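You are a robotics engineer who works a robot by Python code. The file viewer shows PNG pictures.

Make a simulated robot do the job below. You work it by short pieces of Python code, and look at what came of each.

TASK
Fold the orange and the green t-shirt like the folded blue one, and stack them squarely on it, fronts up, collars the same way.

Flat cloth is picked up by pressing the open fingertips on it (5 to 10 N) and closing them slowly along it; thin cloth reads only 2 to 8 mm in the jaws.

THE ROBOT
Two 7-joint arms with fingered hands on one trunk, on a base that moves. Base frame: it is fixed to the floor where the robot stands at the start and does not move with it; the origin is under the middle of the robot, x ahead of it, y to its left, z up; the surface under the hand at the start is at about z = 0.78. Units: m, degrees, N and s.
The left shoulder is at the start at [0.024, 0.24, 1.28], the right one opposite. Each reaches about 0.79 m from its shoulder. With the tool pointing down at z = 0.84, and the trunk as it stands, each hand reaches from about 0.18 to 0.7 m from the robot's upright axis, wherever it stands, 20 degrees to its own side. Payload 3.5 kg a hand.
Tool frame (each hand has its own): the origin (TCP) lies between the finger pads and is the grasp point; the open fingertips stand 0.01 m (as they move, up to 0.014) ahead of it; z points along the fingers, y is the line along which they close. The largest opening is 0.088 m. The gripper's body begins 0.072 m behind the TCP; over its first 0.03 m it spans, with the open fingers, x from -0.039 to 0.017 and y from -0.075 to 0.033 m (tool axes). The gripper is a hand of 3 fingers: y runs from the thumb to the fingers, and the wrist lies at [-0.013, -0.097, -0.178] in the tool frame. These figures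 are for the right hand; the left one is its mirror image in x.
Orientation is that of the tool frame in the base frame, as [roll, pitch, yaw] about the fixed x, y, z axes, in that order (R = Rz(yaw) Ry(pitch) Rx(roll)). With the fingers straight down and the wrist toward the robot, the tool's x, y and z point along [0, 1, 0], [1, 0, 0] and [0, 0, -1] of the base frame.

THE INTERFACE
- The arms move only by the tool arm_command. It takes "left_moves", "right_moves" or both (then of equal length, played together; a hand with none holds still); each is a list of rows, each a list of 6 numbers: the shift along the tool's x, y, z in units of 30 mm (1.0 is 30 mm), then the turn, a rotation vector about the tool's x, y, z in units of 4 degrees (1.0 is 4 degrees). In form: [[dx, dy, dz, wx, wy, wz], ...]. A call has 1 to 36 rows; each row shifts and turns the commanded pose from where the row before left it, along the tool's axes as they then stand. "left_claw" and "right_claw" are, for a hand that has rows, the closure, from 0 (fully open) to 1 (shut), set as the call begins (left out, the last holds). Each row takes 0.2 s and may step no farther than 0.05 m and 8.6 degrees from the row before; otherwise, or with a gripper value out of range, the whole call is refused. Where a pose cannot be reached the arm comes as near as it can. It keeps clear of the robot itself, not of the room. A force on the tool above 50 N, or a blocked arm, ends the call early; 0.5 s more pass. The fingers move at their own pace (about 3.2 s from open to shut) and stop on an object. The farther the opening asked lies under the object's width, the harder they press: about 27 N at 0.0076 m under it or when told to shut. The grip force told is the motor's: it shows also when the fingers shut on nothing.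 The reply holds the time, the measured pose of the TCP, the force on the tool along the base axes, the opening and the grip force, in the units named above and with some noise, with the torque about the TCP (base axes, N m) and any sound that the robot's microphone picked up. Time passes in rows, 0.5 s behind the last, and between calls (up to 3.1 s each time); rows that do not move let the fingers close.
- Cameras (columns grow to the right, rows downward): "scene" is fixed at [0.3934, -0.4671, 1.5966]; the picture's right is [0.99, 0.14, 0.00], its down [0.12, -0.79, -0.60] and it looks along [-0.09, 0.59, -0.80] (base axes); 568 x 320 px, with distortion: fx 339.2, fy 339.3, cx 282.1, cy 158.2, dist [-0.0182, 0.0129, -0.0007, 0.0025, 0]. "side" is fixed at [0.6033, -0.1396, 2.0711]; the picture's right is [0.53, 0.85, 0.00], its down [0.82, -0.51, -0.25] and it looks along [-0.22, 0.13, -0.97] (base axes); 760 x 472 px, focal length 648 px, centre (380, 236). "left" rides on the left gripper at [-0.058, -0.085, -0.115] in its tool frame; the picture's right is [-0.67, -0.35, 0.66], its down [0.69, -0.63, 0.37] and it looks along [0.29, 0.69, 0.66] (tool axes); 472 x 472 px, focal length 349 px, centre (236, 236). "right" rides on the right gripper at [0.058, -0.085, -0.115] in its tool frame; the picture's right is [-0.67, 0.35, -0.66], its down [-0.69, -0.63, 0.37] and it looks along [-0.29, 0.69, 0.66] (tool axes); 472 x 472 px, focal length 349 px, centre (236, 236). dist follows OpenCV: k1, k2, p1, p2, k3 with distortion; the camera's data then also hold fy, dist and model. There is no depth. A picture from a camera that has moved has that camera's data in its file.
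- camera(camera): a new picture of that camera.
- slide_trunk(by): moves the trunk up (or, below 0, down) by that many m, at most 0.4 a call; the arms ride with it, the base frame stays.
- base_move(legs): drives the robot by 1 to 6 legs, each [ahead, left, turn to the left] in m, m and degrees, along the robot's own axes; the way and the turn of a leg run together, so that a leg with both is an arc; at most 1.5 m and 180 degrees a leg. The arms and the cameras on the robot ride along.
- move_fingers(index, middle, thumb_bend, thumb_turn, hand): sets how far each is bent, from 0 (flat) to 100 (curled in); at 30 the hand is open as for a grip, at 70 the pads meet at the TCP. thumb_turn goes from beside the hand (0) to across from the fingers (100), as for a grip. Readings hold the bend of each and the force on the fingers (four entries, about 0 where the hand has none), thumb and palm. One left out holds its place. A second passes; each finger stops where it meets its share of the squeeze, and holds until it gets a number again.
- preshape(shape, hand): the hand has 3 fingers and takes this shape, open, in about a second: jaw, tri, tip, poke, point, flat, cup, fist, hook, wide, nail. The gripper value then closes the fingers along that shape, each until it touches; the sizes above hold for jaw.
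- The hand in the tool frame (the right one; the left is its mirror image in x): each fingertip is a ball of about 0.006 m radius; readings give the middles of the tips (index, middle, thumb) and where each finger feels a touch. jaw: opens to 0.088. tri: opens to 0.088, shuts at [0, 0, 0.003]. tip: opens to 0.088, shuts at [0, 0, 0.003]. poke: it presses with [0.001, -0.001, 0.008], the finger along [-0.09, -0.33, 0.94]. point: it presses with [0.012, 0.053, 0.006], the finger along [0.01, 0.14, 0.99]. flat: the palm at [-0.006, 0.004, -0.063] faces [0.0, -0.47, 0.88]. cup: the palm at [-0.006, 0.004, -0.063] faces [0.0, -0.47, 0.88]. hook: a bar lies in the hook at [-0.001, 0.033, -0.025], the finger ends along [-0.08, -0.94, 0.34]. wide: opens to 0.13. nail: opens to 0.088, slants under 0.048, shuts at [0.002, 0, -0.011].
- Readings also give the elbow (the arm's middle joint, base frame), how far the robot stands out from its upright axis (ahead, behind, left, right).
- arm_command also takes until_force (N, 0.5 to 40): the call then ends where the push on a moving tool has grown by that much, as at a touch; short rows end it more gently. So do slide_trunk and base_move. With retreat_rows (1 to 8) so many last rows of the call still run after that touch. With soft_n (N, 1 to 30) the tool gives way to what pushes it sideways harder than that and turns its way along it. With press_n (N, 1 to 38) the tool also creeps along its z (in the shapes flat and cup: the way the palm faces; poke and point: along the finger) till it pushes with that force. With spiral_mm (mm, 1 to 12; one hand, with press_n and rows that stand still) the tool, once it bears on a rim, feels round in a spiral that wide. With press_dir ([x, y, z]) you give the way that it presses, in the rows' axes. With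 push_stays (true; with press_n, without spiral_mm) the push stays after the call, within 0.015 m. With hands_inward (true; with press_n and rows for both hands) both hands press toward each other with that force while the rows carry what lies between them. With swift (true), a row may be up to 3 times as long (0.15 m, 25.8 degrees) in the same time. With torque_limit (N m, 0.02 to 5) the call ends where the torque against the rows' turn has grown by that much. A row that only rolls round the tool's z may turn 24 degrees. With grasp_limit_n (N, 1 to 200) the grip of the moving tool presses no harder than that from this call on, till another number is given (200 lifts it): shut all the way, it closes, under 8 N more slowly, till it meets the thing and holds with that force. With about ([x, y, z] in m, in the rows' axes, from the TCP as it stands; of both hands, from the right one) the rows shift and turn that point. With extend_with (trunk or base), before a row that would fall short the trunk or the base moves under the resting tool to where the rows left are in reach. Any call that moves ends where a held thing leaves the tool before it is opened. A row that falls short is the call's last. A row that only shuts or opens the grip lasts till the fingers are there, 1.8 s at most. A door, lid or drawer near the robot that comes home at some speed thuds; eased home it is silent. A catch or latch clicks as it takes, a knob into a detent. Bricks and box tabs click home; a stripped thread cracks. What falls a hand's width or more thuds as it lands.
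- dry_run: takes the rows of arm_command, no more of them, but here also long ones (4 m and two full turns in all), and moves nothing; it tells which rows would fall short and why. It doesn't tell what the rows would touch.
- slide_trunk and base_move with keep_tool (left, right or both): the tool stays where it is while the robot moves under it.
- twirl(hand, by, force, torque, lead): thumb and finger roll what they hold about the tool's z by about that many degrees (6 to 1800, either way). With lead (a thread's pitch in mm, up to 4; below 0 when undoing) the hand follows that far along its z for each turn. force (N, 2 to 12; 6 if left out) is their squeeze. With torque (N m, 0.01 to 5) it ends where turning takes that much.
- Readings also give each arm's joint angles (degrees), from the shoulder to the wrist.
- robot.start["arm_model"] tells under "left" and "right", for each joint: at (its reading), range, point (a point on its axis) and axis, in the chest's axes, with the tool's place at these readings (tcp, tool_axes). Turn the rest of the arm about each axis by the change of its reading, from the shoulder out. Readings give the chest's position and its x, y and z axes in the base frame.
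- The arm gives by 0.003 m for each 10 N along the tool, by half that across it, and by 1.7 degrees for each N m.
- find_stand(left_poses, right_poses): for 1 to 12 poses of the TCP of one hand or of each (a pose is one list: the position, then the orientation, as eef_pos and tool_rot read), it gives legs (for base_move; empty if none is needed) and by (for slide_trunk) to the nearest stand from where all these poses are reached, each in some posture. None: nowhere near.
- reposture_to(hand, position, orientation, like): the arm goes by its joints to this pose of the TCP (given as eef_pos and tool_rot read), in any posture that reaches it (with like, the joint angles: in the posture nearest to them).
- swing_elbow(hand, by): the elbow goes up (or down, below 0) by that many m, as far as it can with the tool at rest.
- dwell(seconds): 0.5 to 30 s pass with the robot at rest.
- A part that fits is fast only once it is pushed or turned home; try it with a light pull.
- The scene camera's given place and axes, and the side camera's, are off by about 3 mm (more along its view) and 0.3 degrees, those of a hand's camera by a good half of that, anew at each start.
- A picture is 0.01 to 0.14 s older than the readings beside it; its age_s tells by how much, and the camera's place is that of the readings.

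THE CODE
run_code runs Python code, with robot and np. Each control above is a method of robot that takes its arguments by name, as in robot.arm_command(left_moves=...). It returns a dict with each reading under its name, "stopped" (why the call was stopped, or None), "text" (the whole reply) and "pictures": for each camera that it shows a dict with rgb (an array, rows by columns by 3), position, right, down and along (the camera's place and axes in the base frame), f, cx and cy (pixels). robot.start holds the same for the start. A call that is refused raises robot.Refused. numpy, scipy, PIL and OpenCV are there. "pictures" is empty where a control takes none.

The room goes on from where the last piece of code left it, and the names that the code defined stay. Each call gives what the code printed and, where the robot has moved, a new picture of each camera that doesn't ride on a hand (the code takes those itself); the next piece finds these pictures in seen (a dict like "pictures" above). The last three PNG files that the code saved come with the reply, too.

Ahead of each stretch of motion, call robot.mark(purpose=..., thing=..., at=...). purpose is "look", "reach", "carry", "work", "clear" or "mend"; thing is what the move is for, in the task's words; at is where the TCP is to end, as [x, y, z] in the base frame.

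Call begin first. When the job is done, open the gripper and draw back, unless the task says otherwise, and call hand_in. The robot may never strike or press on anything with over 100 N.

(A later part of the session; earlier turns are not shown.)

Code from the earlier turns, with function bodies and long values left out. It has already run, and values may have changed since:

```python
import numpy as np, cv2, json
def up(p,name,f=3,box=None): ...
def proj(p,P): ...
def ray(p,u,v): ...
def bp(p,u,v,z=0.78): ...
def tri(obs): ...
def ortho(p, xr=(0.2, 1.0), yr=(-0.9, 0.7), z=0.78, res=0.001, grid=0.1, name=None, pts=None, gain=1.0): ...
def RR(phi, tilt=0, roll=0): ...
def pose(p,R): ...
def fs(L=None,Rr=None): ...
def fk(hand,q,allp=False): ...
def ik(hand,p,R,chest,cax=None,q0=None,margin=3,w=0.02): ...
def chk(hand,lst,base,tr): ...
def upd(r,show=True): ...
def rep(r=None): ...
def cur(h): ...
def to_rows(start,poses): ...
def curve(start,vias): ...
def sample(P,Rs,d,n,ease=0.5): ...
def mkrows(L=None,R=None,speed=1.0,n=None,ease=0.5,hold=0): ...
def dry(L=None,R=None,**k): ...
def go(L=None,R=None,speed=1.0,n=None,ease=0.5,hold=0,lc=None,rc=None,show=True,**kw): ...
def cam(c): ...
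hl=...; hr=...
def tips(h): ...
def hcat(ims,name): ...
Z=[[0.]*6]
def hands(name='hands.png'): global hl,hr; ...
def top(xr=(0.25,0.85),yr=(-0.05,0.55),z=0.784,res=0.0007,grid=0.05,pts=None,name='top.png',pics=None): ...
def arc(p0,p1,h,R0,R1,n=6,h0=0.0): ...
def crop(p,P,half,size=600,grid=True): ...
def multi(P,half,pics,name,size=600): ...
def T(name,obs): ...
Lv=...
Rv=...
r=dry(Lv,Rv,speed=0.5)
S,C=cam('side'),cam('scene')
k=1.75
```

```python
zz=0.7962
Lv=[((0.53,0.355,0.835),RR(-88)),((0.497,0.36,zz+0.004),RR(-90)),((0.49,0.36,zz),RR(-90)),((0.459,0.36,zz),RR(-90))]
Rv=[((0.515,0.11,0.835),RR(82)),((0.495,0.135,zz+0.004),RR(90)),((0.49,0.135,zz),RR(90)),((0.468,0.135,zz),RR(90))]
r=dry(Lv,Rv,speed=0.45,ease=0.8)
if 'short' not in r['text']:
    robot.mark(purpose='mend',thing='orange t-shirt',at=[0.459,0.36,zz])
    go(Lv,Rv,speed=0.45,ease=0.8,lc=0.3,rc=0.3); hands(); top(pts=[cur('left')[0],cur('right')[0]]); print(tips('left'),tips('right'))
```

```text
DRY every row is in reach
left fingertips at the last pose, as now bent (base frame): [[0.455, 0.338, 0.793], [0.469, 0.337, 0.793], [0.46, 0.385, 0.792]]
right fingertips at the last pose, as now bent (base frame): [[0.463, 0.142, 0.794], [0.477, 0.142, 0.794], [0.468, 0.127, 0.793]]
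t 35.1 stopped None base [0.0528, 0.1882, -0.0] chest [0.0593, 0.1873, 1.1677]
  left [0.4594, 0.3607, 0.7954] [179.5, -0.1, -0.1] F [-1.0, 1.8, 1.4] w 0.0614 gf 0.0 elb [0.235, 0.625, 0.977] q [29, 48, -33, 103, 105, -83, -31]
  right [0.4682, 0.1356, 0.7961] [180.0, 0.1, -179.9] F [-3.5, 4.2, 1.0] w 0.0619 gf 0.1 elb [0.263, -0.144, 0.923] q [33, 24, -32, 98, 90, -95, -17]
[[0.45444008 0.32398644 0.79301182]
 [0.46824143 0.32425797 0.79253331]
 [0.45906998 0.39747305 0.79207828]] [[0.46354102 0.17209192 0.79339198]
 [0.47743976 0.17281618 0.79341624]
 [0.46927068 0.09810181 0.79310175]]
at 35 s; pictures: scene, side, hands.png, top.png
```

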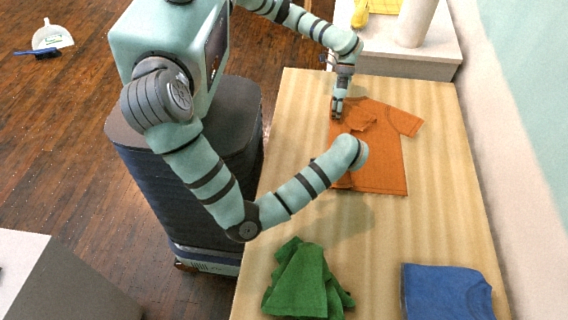

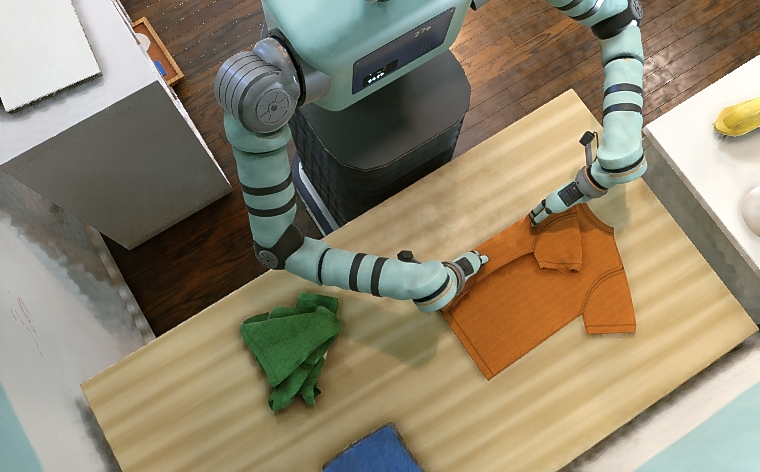

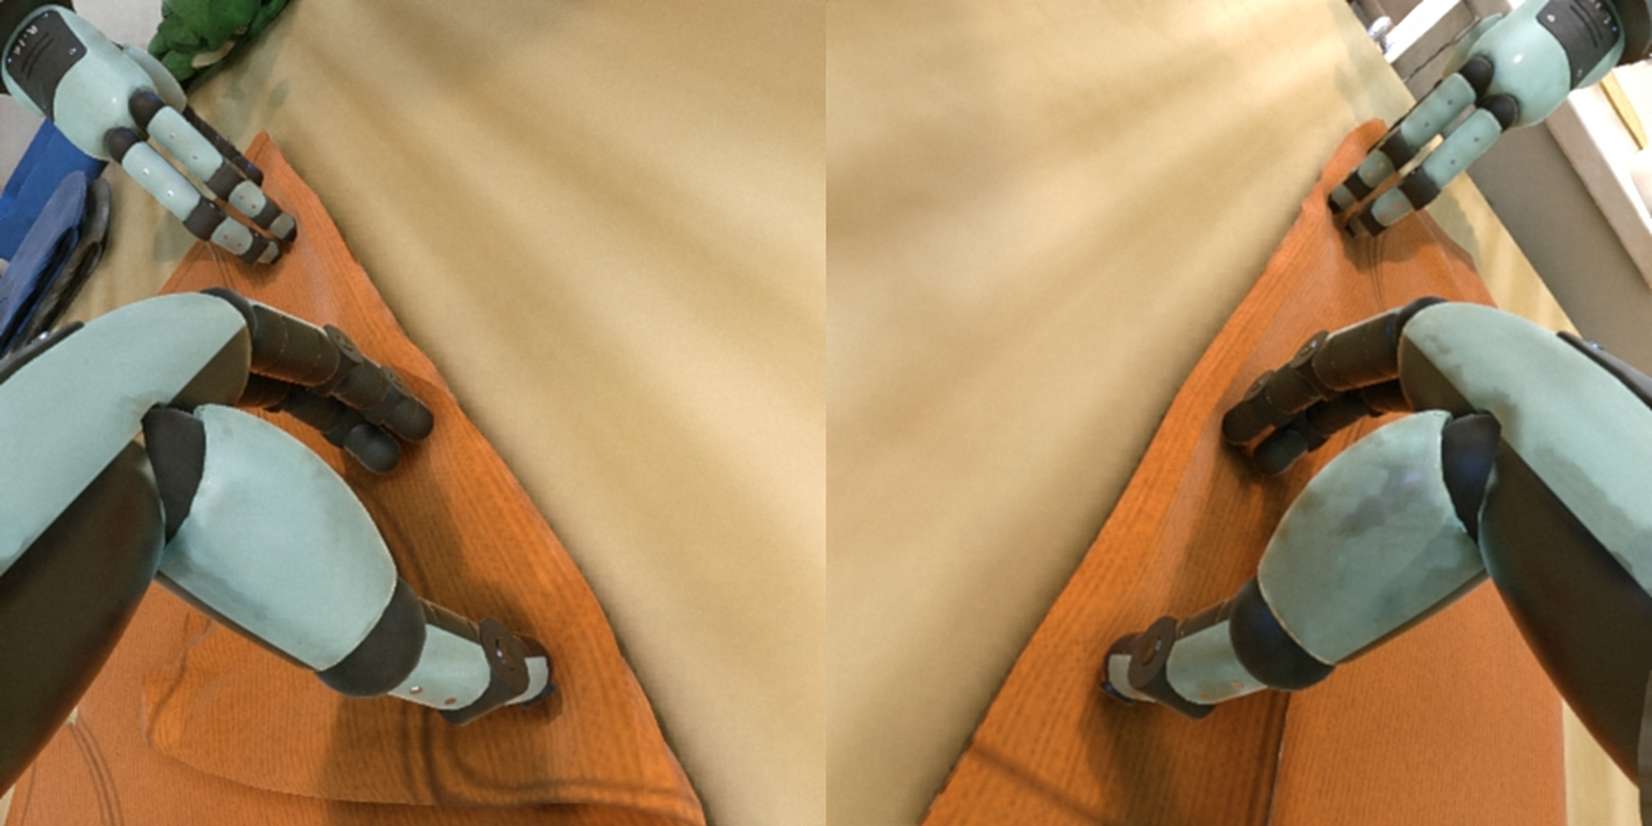

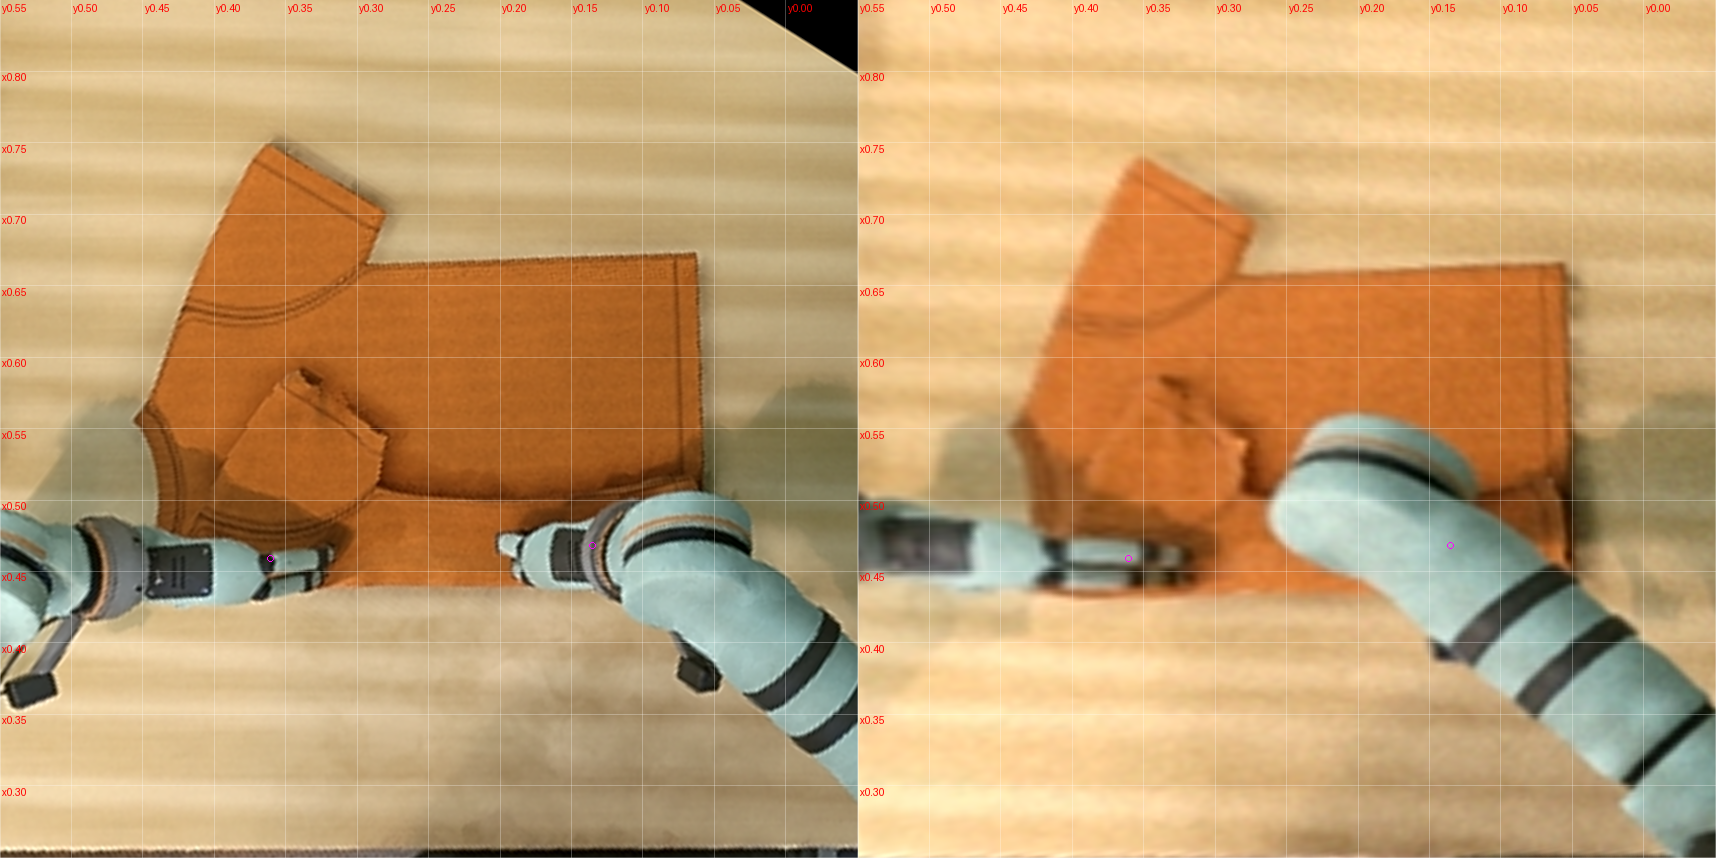

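```python
Lv=[((0.444,0.361,0.7968),RR(-90)),((0.446,0.361,0.83),RR(-85)),((0.60,0.355,0.85),RR(-50)),((0.708,0.344,0.815),RR(-29))]
Rv=[((0.465,0.1356,0.7965),RR(90)),((0.467,0.135,0.83),RR(82)),((0.57,0.11,0.85),RR(38)),((0.654,0.085,0.815),RR(2))]
r=dry(Lv,Rv,speed=0.9)
r=dry(Lv+[((0.71,0.344,0.785),RR(-29))],Rv+[((0.654,0.085,0.785),RR(2))],speed=0.9)
```

```text
DRY every row is in reach
left fingertips at the last pose, as now bent (base frame): [[0.738, 0.321, 0.812], [0.745, 0.333, 0.812], [0.676, 0.361, 0.812]]
right fingertips at the last pose, as now bent (base frame): [[0.691, 0.091, 0.813], [0.691, 0.077, 0.813], [0.616, 0.083, 0.813]]
DRY every row is in reach
left fingertips at the last pose, as now bent (base frame): [[0.74, 0.321, 0.782], [0.747, 0.333, 0.782], [0.678, 0.362, 0.782]]
right fingertips at the last pose, as now bent (base frame): [[0.691, 0.091, 0.783], [0.691, 0.077, 0.783], [0.616, 0.083, 0.783]]
at 35 s; pictures: scene, side
```

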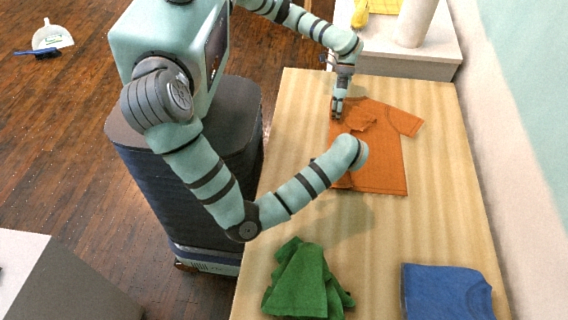

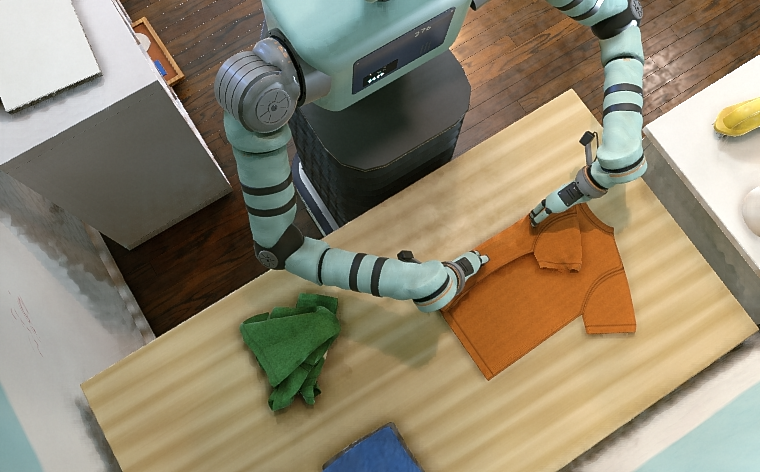

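```python
go(Lv[:2],Rv[:2],n=5,ease=0.2,show=False)
robot.mark(purpose='reach',thing='orange t-shirt',at=[0.708,0.344,0.815])
go(Lv[2:],Rv[2:],speed=1.0,lc=0.73,rc=0.76); hands(); top(pts=np.vstack([tips('left'),tips('right')]))
pts=np.vstack([tips('left'),tips('right')])
hcat([ortho(hl,(0.62,0.8),(0.25,0.43),z=0.783,res=0.0003,grid=0.02,pts=pts),ortho(hr,(0.56,0.74),(0.0,0.18),z=0.783,res=0.0003,grid=0.02,pts=pts)],'a.png')
```

```text
t 39.7 stopped None base [0.0528, 0.1882, -0.0] chest [0.0605, 0.1869, 1.1682]
  left [0.7087, 0.3432, 0.8151] [180.0, -0.2, 60.8] F [-0.6, 0.6, 2.0] w 0.0242 gf 0.0 elb [0.358, 0.504, 1.012] q [56, 28, -34, 58, 67, -63, 12]
  right [0.6546, 0.084, 0.8159] [179.7, 0.1, 91.8] F [1.7, 0.8, 0.4] w 0.0198 gf 0.0 elb [0.311, -0.076, 0.943] q [44, 12, -23, 79, 33, -88, 57]
at 40 s; pictures: scene, side, hands.png, top.png, a.png
```

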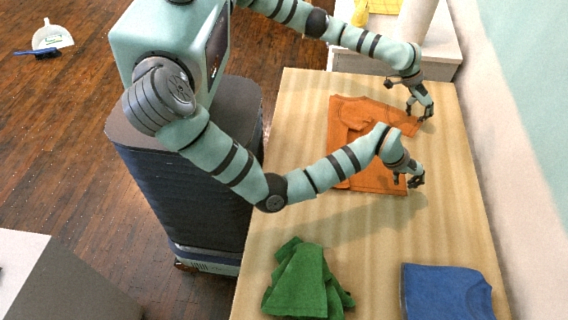

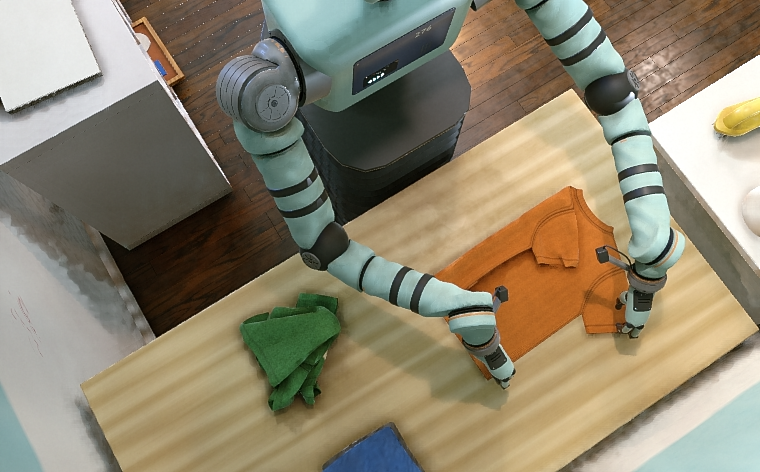

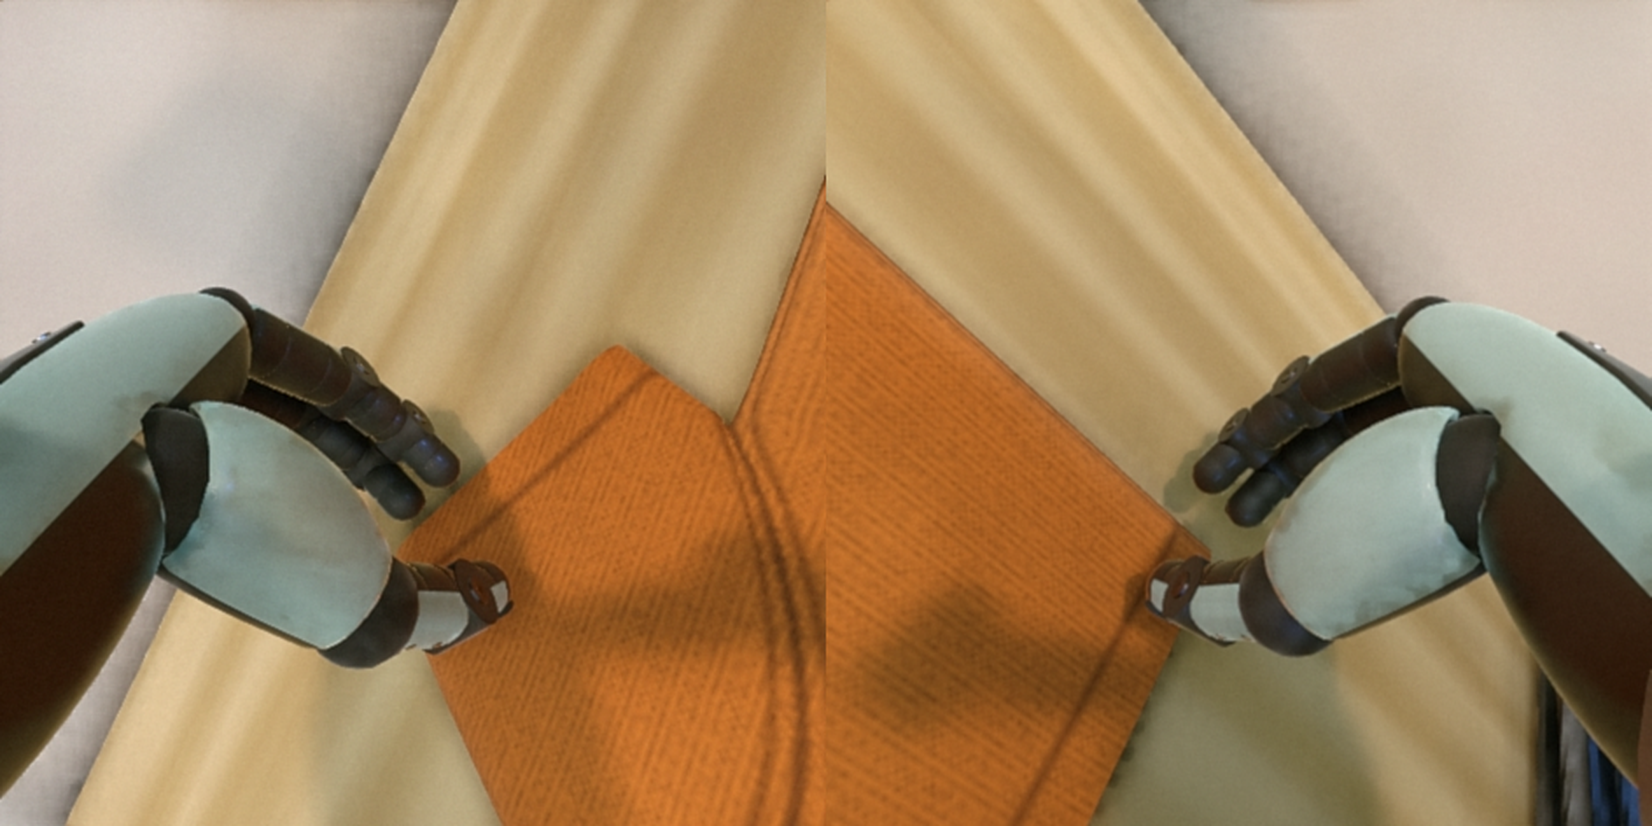

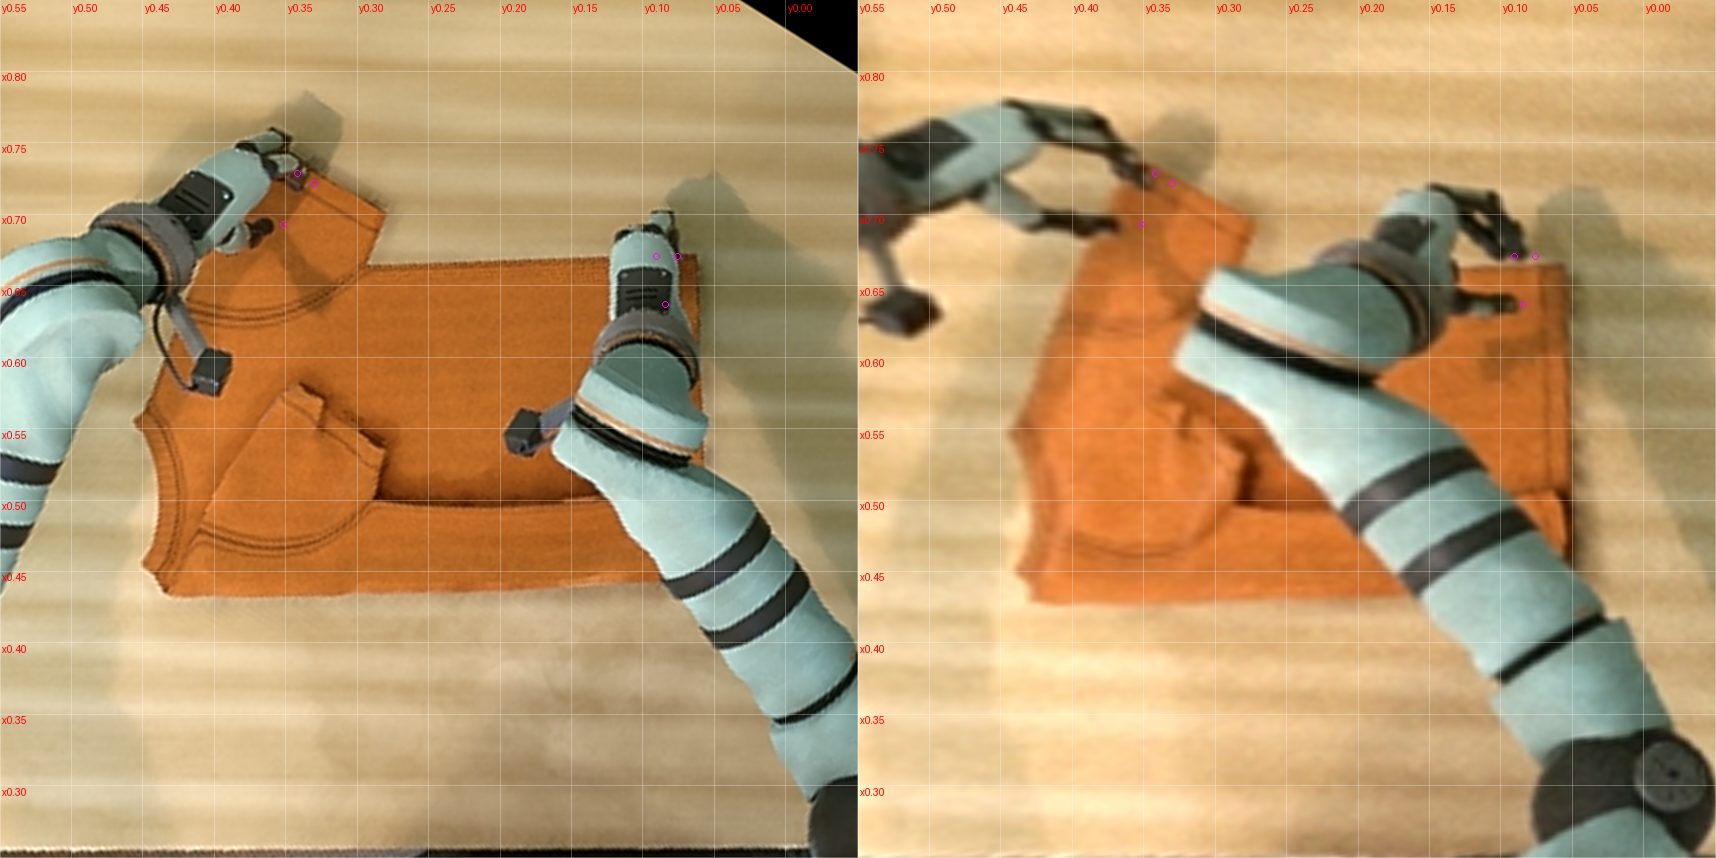

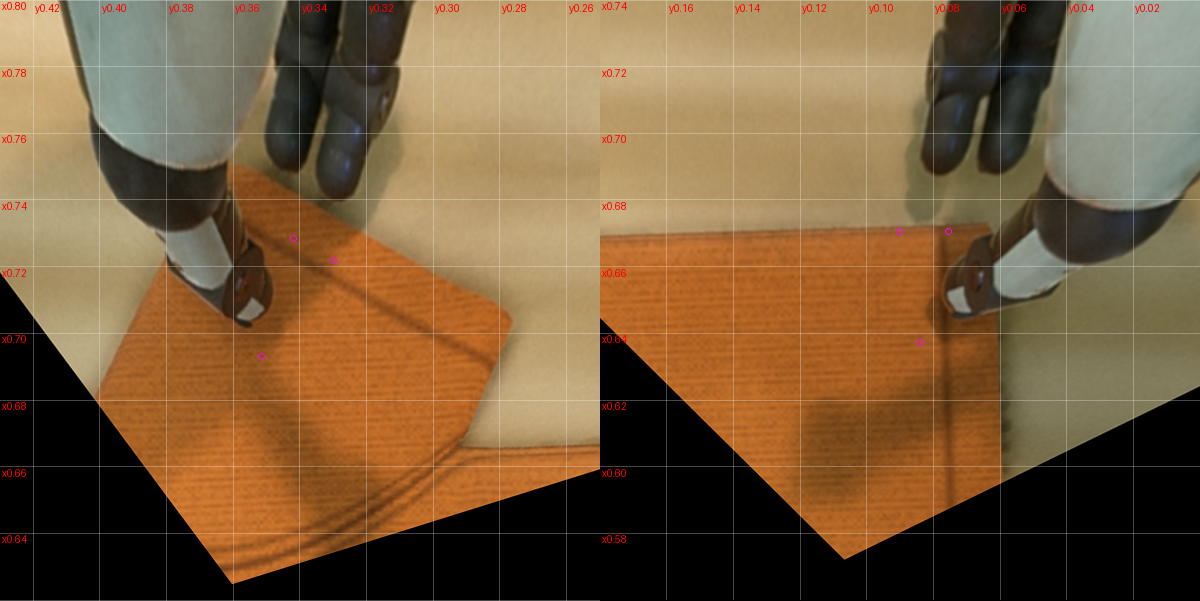

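```python
gL=np.array([0.7137,0.340,0.7897]); gR=np.array([0.6525,0.086,0.7897])
go([(gL+[0,0,.008],RR(-29)),(gL,RR(-29))],[(gR+[0,0,.008],RR(2)),(gR,RR(2))],n=4,ease=1.0)
robot.mark(purpose='work',thing='orange t-shirt',at=[0.703,0.346,0.791])
def close_rows(shift,w,n=7):
    m=max(1,int(round(w/0.0275/0.2)))
    return [[0,shift/m/0.03,0,0,0,0]]*m+Z*(n-m)
r=upd(robot.arm_command(left_moves=close_rows(-0.011,0.024),right_moves=close_rows(-0.009,0.02),left_claw=1,right_claw=1,press_n=7))
hands(); top(pts=[cur('left')[0],cur('right')[0]])
```

```text
t 40.8 stopped None base [0.0528, 0.1882, -0.0] chest [0.0587, 0.187, 1.1684]
  left [0.7131, 0.3397, 0.7912] [179.7, 0.2, 61.2] F [0.5, 3.1, 3.0] w 0.0244 gf 0.1 elb [0.361, 0.487, 1.009] q [57, 24, -34, 50, 66, -58, 7]
  right [0.6519, 0.0864, 0.7912] [179.7, -0.3, 91.8] F [-1.0, 0.4, 5.7] w 0.0198 gf 0.2 elb [0.306, -0.075, 0.94] q [43, 12, -25, 75, 30, -82, 56]
t 42.7 stopped None base [0.0528, 0.1882, -0.0] chest [0.0581, 0.1869, 1.1683]
  left [0.7041, 0.3447, 0.7916] [179.5, 0.3, 61.2] F [-0.4, -1.3, 6.9] w 0.0 gf 27.1 elb [0.3539, 0.499, 1.003] q [55, 26, -34, 55, 66, -59, 9]
  right [0.6432, 0.0862, 0.792] [-179.9, -0.3, 91.9] F [-1.2, 2.9, 5.3] w 0.0 gf 27.2 elb [0.3, -0.076, 0.935] q [41, 12, -24, 78, 31, -84, 57]
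at 43 s; pictures: scene, side, hands.png, top.png
```

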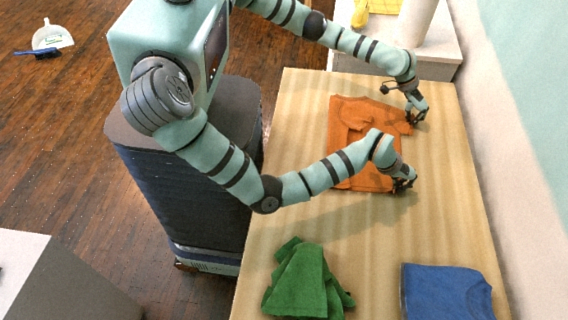

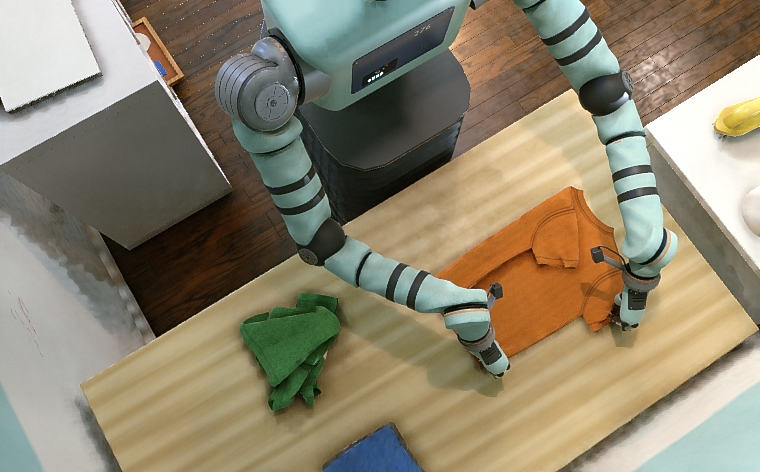

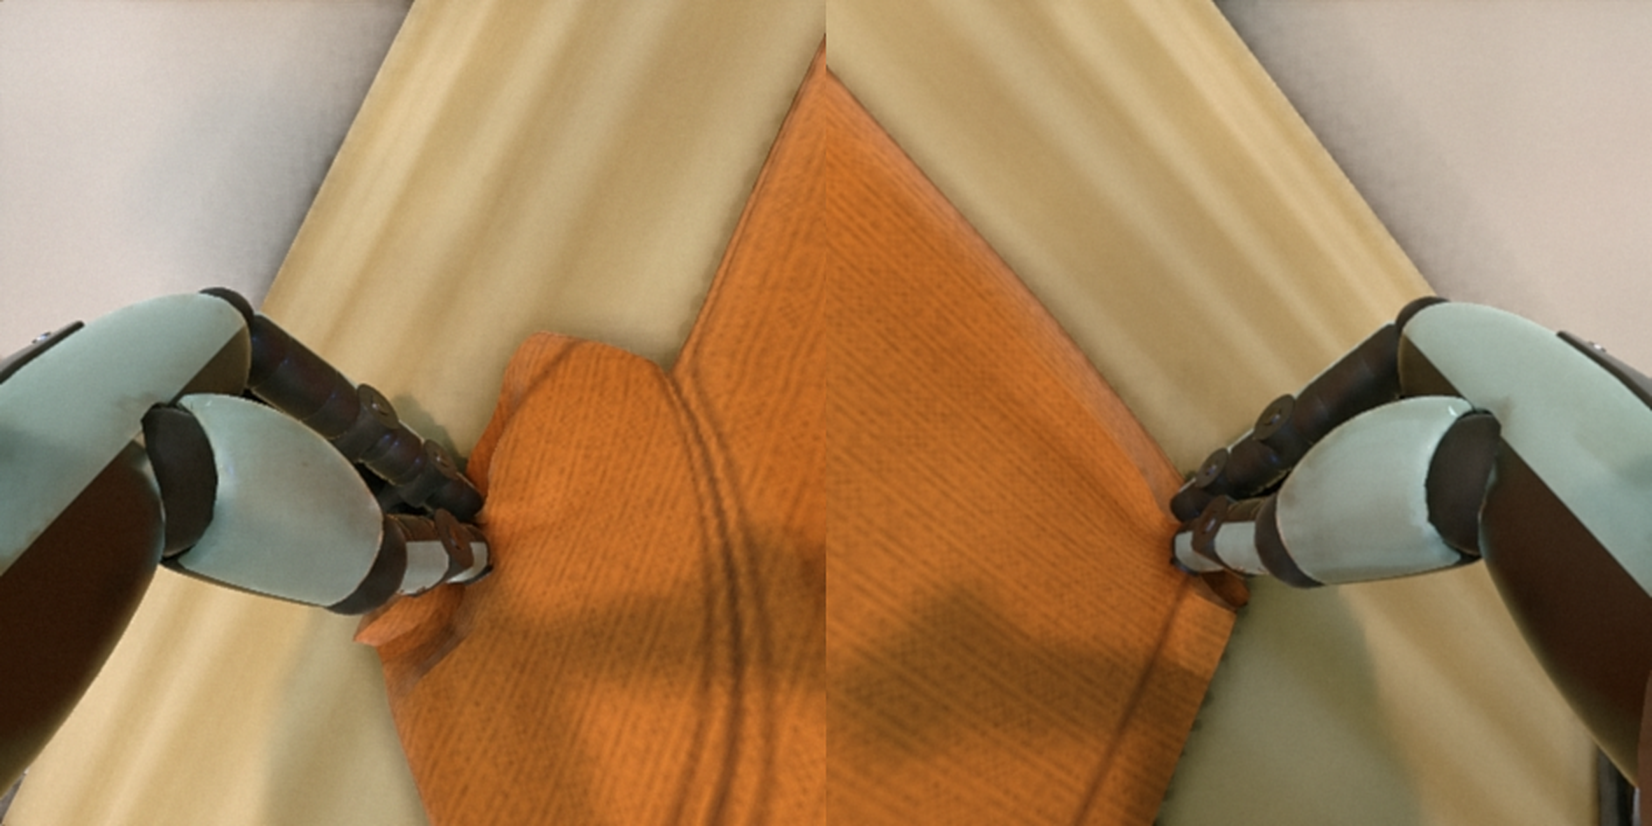

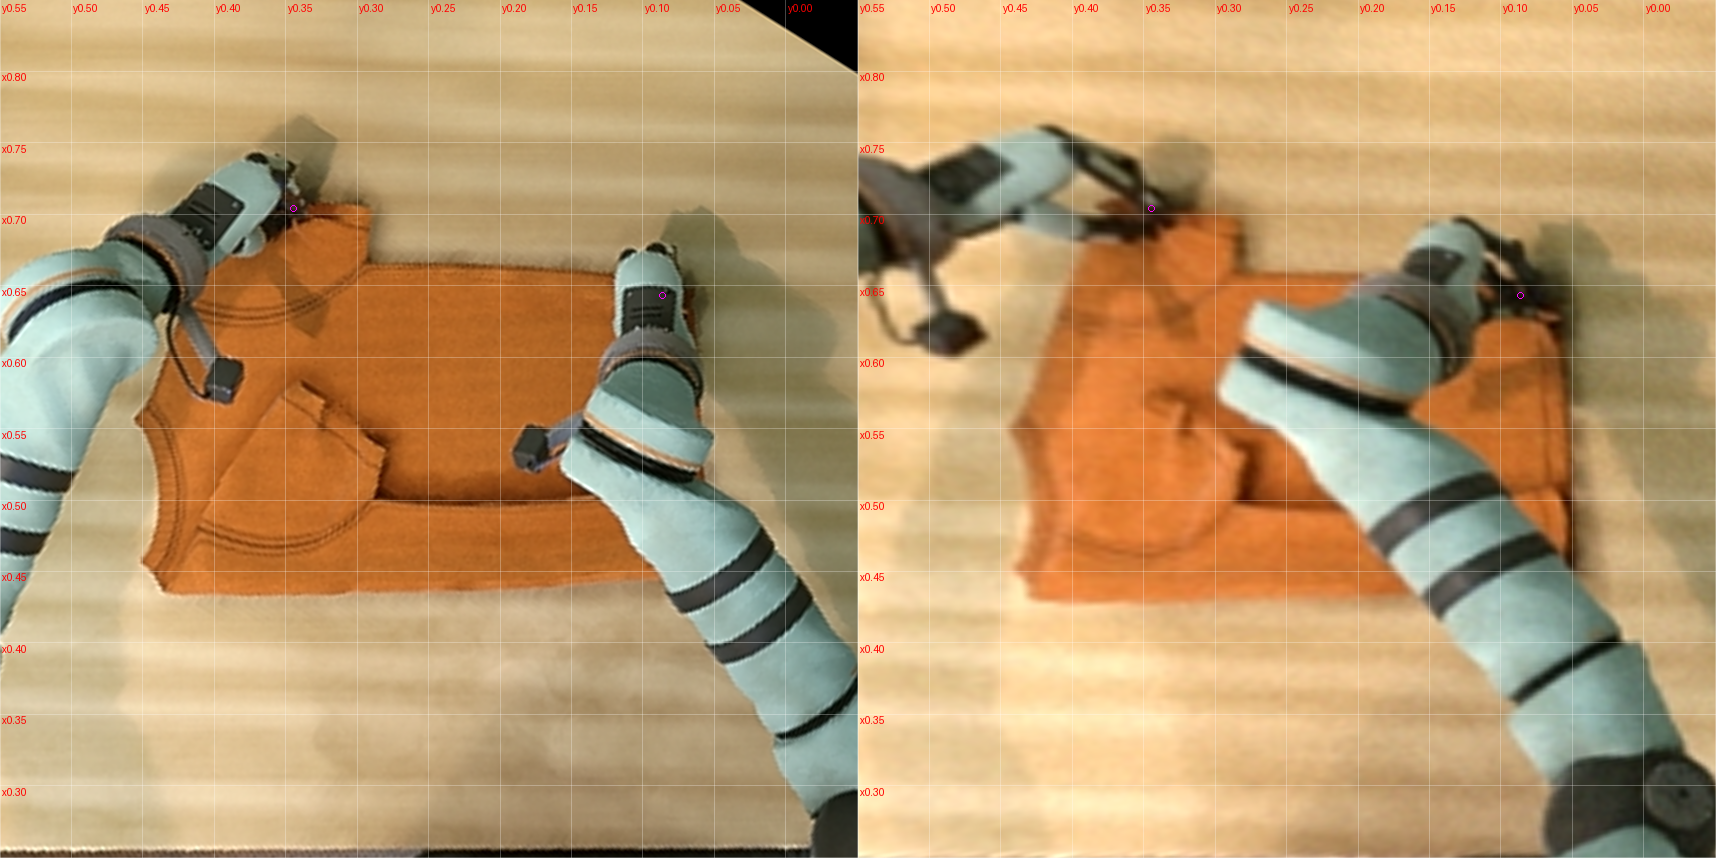

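```python
pl,Rl=cur('left'); pr,Rr=cur('right')
Lv=arc(pl,(0.508,0.342,0.812),0.072,Rl,RR(18,12)); Rv=arc(pr,(0.585,0.085,0.805),0.022,Rr,RR(2,12))
r=dry(Lv,Rv,speed=0.6)
if 'short' not in r['text']:
    robot.mark(purpose='work',thing='orange t-shirt',at=[0.508,0.342,0.812])
    go(Lv,Rv,speed=0.6); hands(); top(pts=[cur('left')[0],cur('right')[0]])
```

```text
DRY every row is in reach
left fingertips at the last pose, as now bent (base frame): [[0.514, 0.34, 0.806], [0.509, 0.352, 0.806], [0.502, 0.341, 0.804]]
right fingertips at the last pose, as now bent (base frame): [[0.589, 0.09, 0.799], [0.589, 0.077, 0.799], [0.582, 0.083, 0.799]]
t 46.4 stopped None base [0.0528, 0.1882, -0.0] chest [0.0588, 0.1869, 1.1677]
  left [0.5077, 0.3426, 0.8085] [168.3, -0.3, 107.9] F [-0.8, -2.2, 0.5] w 0.0 gf 26.8 elb [0.195, 0.524, 0.893] q [20, 24, -37, 117, 17, -108, 96]
  right [0.5846, 0.0844, 0.8029] [168.3, 0.0, 92.1] F [-1.0, 0.1, 2.0] w 0.0 gf 26.4 elb [0.231, -0.105, 0.895] q [27, 15, -29, 100, 17, -82, 62]
at 46 s; pictures: scene, side, hands.png, top.png
```

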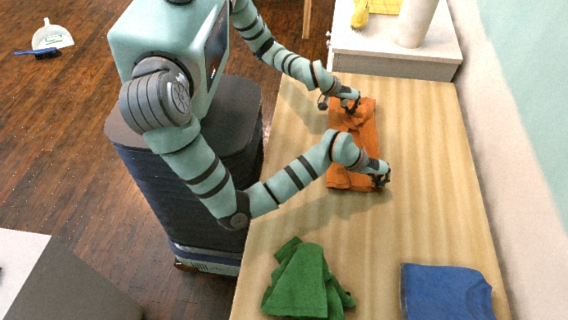

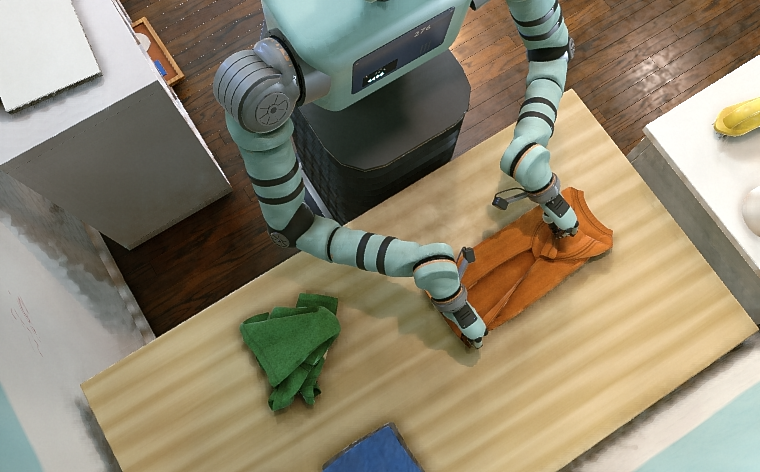

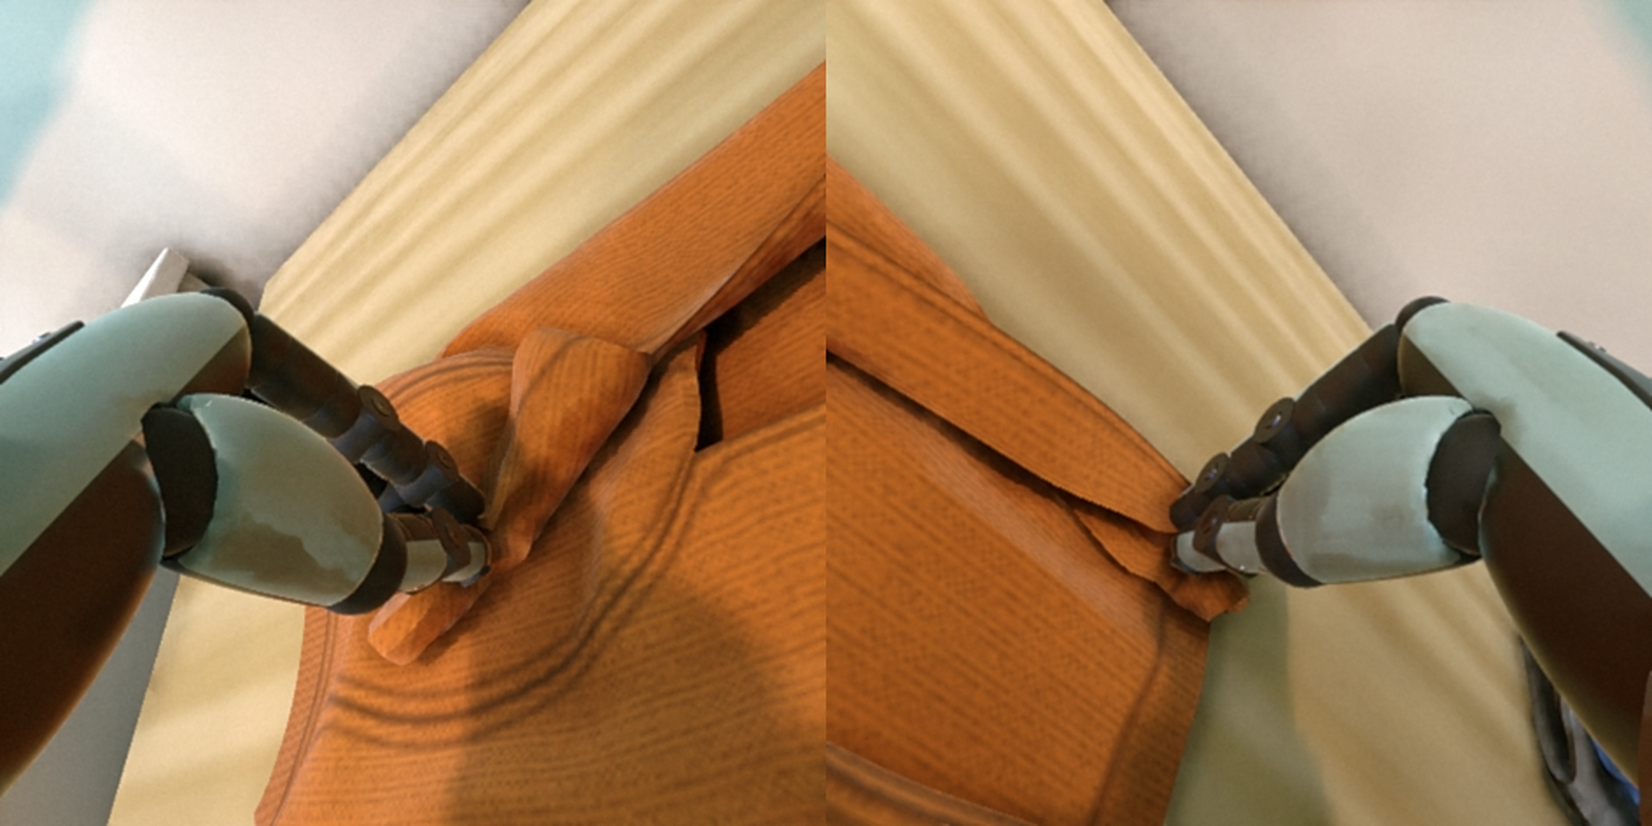

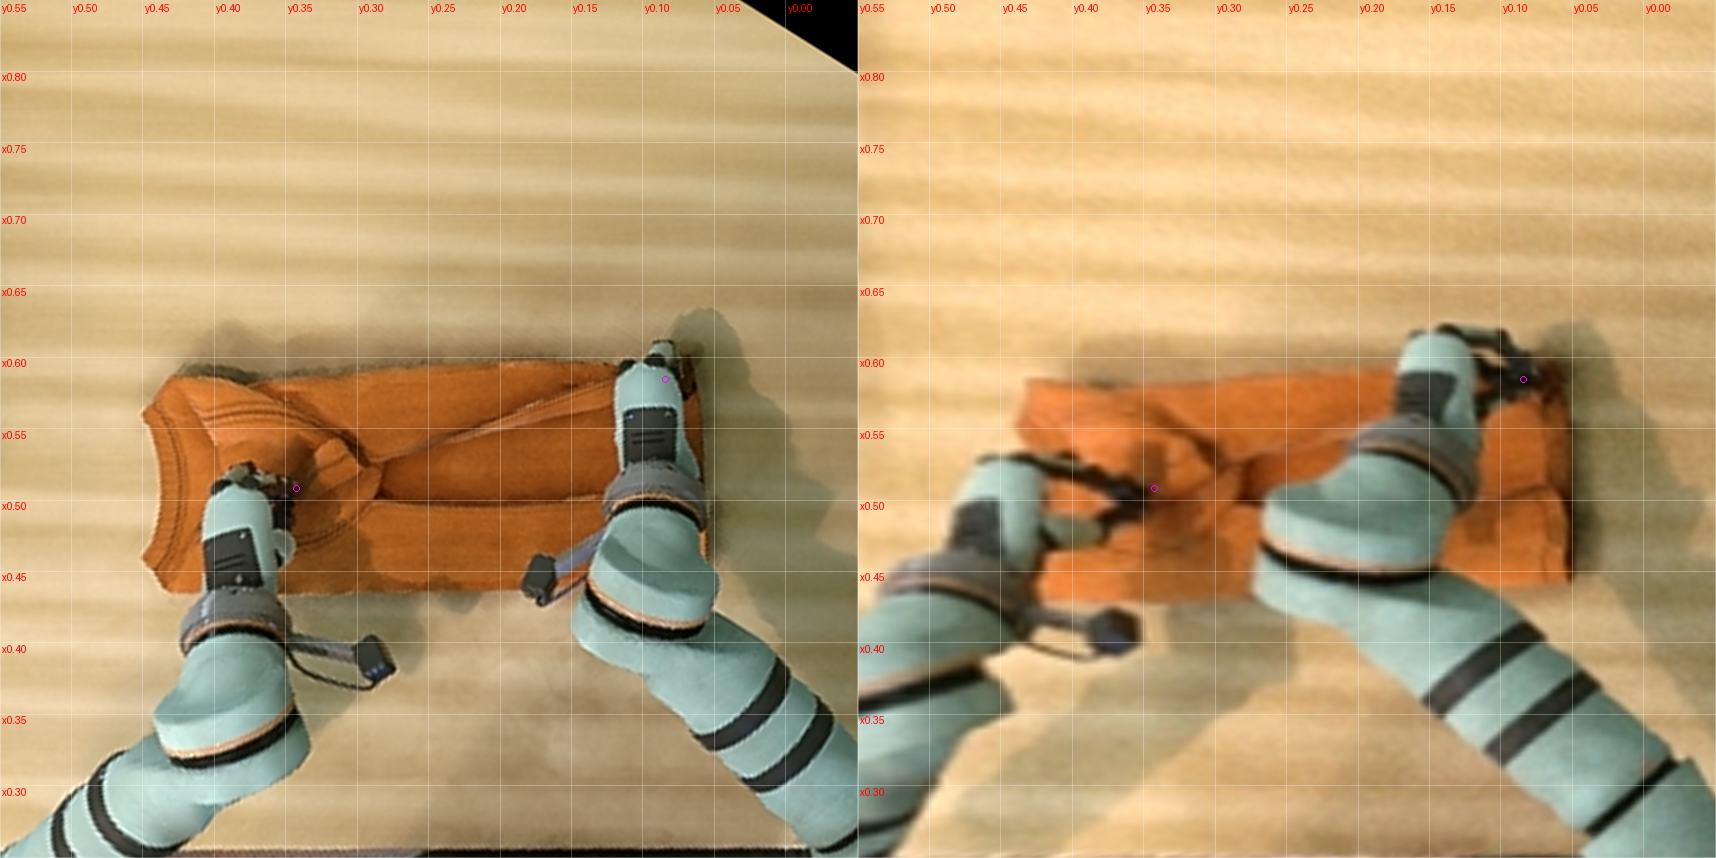

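```python
robot.mark(purpose='work',thing='orange t-shirt',at=[0.435,0.34,0.85])
go([((0.505,0.342,0.809),RR(18,3))],[((0.583,0.085,0.8035),RR(2,3))],n=2,lc=0.78,rc=0.78,show=False)
Lv=[((0.47,0.335,0.8065),RR(12,0)),((0.44,0.332,0.8065),RR(5,0)),((0.425,0.332,0.85),RR(0,0))]
Rv=[((0.555,0.085,0.8015),RR(2,0)),((0.525,0.085,0.8015),RR(2,0)),((0.51,0.08,0.85),RR(5,0))]
r=dry(Lv,Rv,speed=0.5)
go(Lv,Rv,speed=0.5); hands(); top(pts=[cur('left')[0],cur('right')[0]])
```

```text
DRY every row is in reach
left fingertips at the last pose, as now bent (base frame): [[0.442, 0.327, 0.847], [0.441, 0.341, 0.847], [0.409, 0.331, 0.848]]
right fingertips at the last pose, as now bent (base frame): [[0.526, 0.087, 0.847], [0.527, 0.073, 0.847], [0.493, 0.079, 0.848]]
t 49.5 stopped None base [0.0528, 0.1882, -0.0] chest [0.0586, 0.187, 1.1678]
  left [0.4264, 0.3318, 0.8501] [179.9, 0.1, 90.2] F [-0.1, 0.4, -0.5] w 0.0198 gf 0.1 elb [0.168, 0.54, 0.892] q [14, 26, -31, 136, 44, -122, 86]
  right [0.5102, 0.0805, 0.8495] [179.7, 0.0, 94.7] F [-1.6, 0.7, -0.6] w 0.0208 gf 0.0 elb [0.217, -0.097, 0.888] q [24, 13, -24, 117, 39, -114, 67]
at 49 s; pictures: scene, side, hands.png, top.png
```

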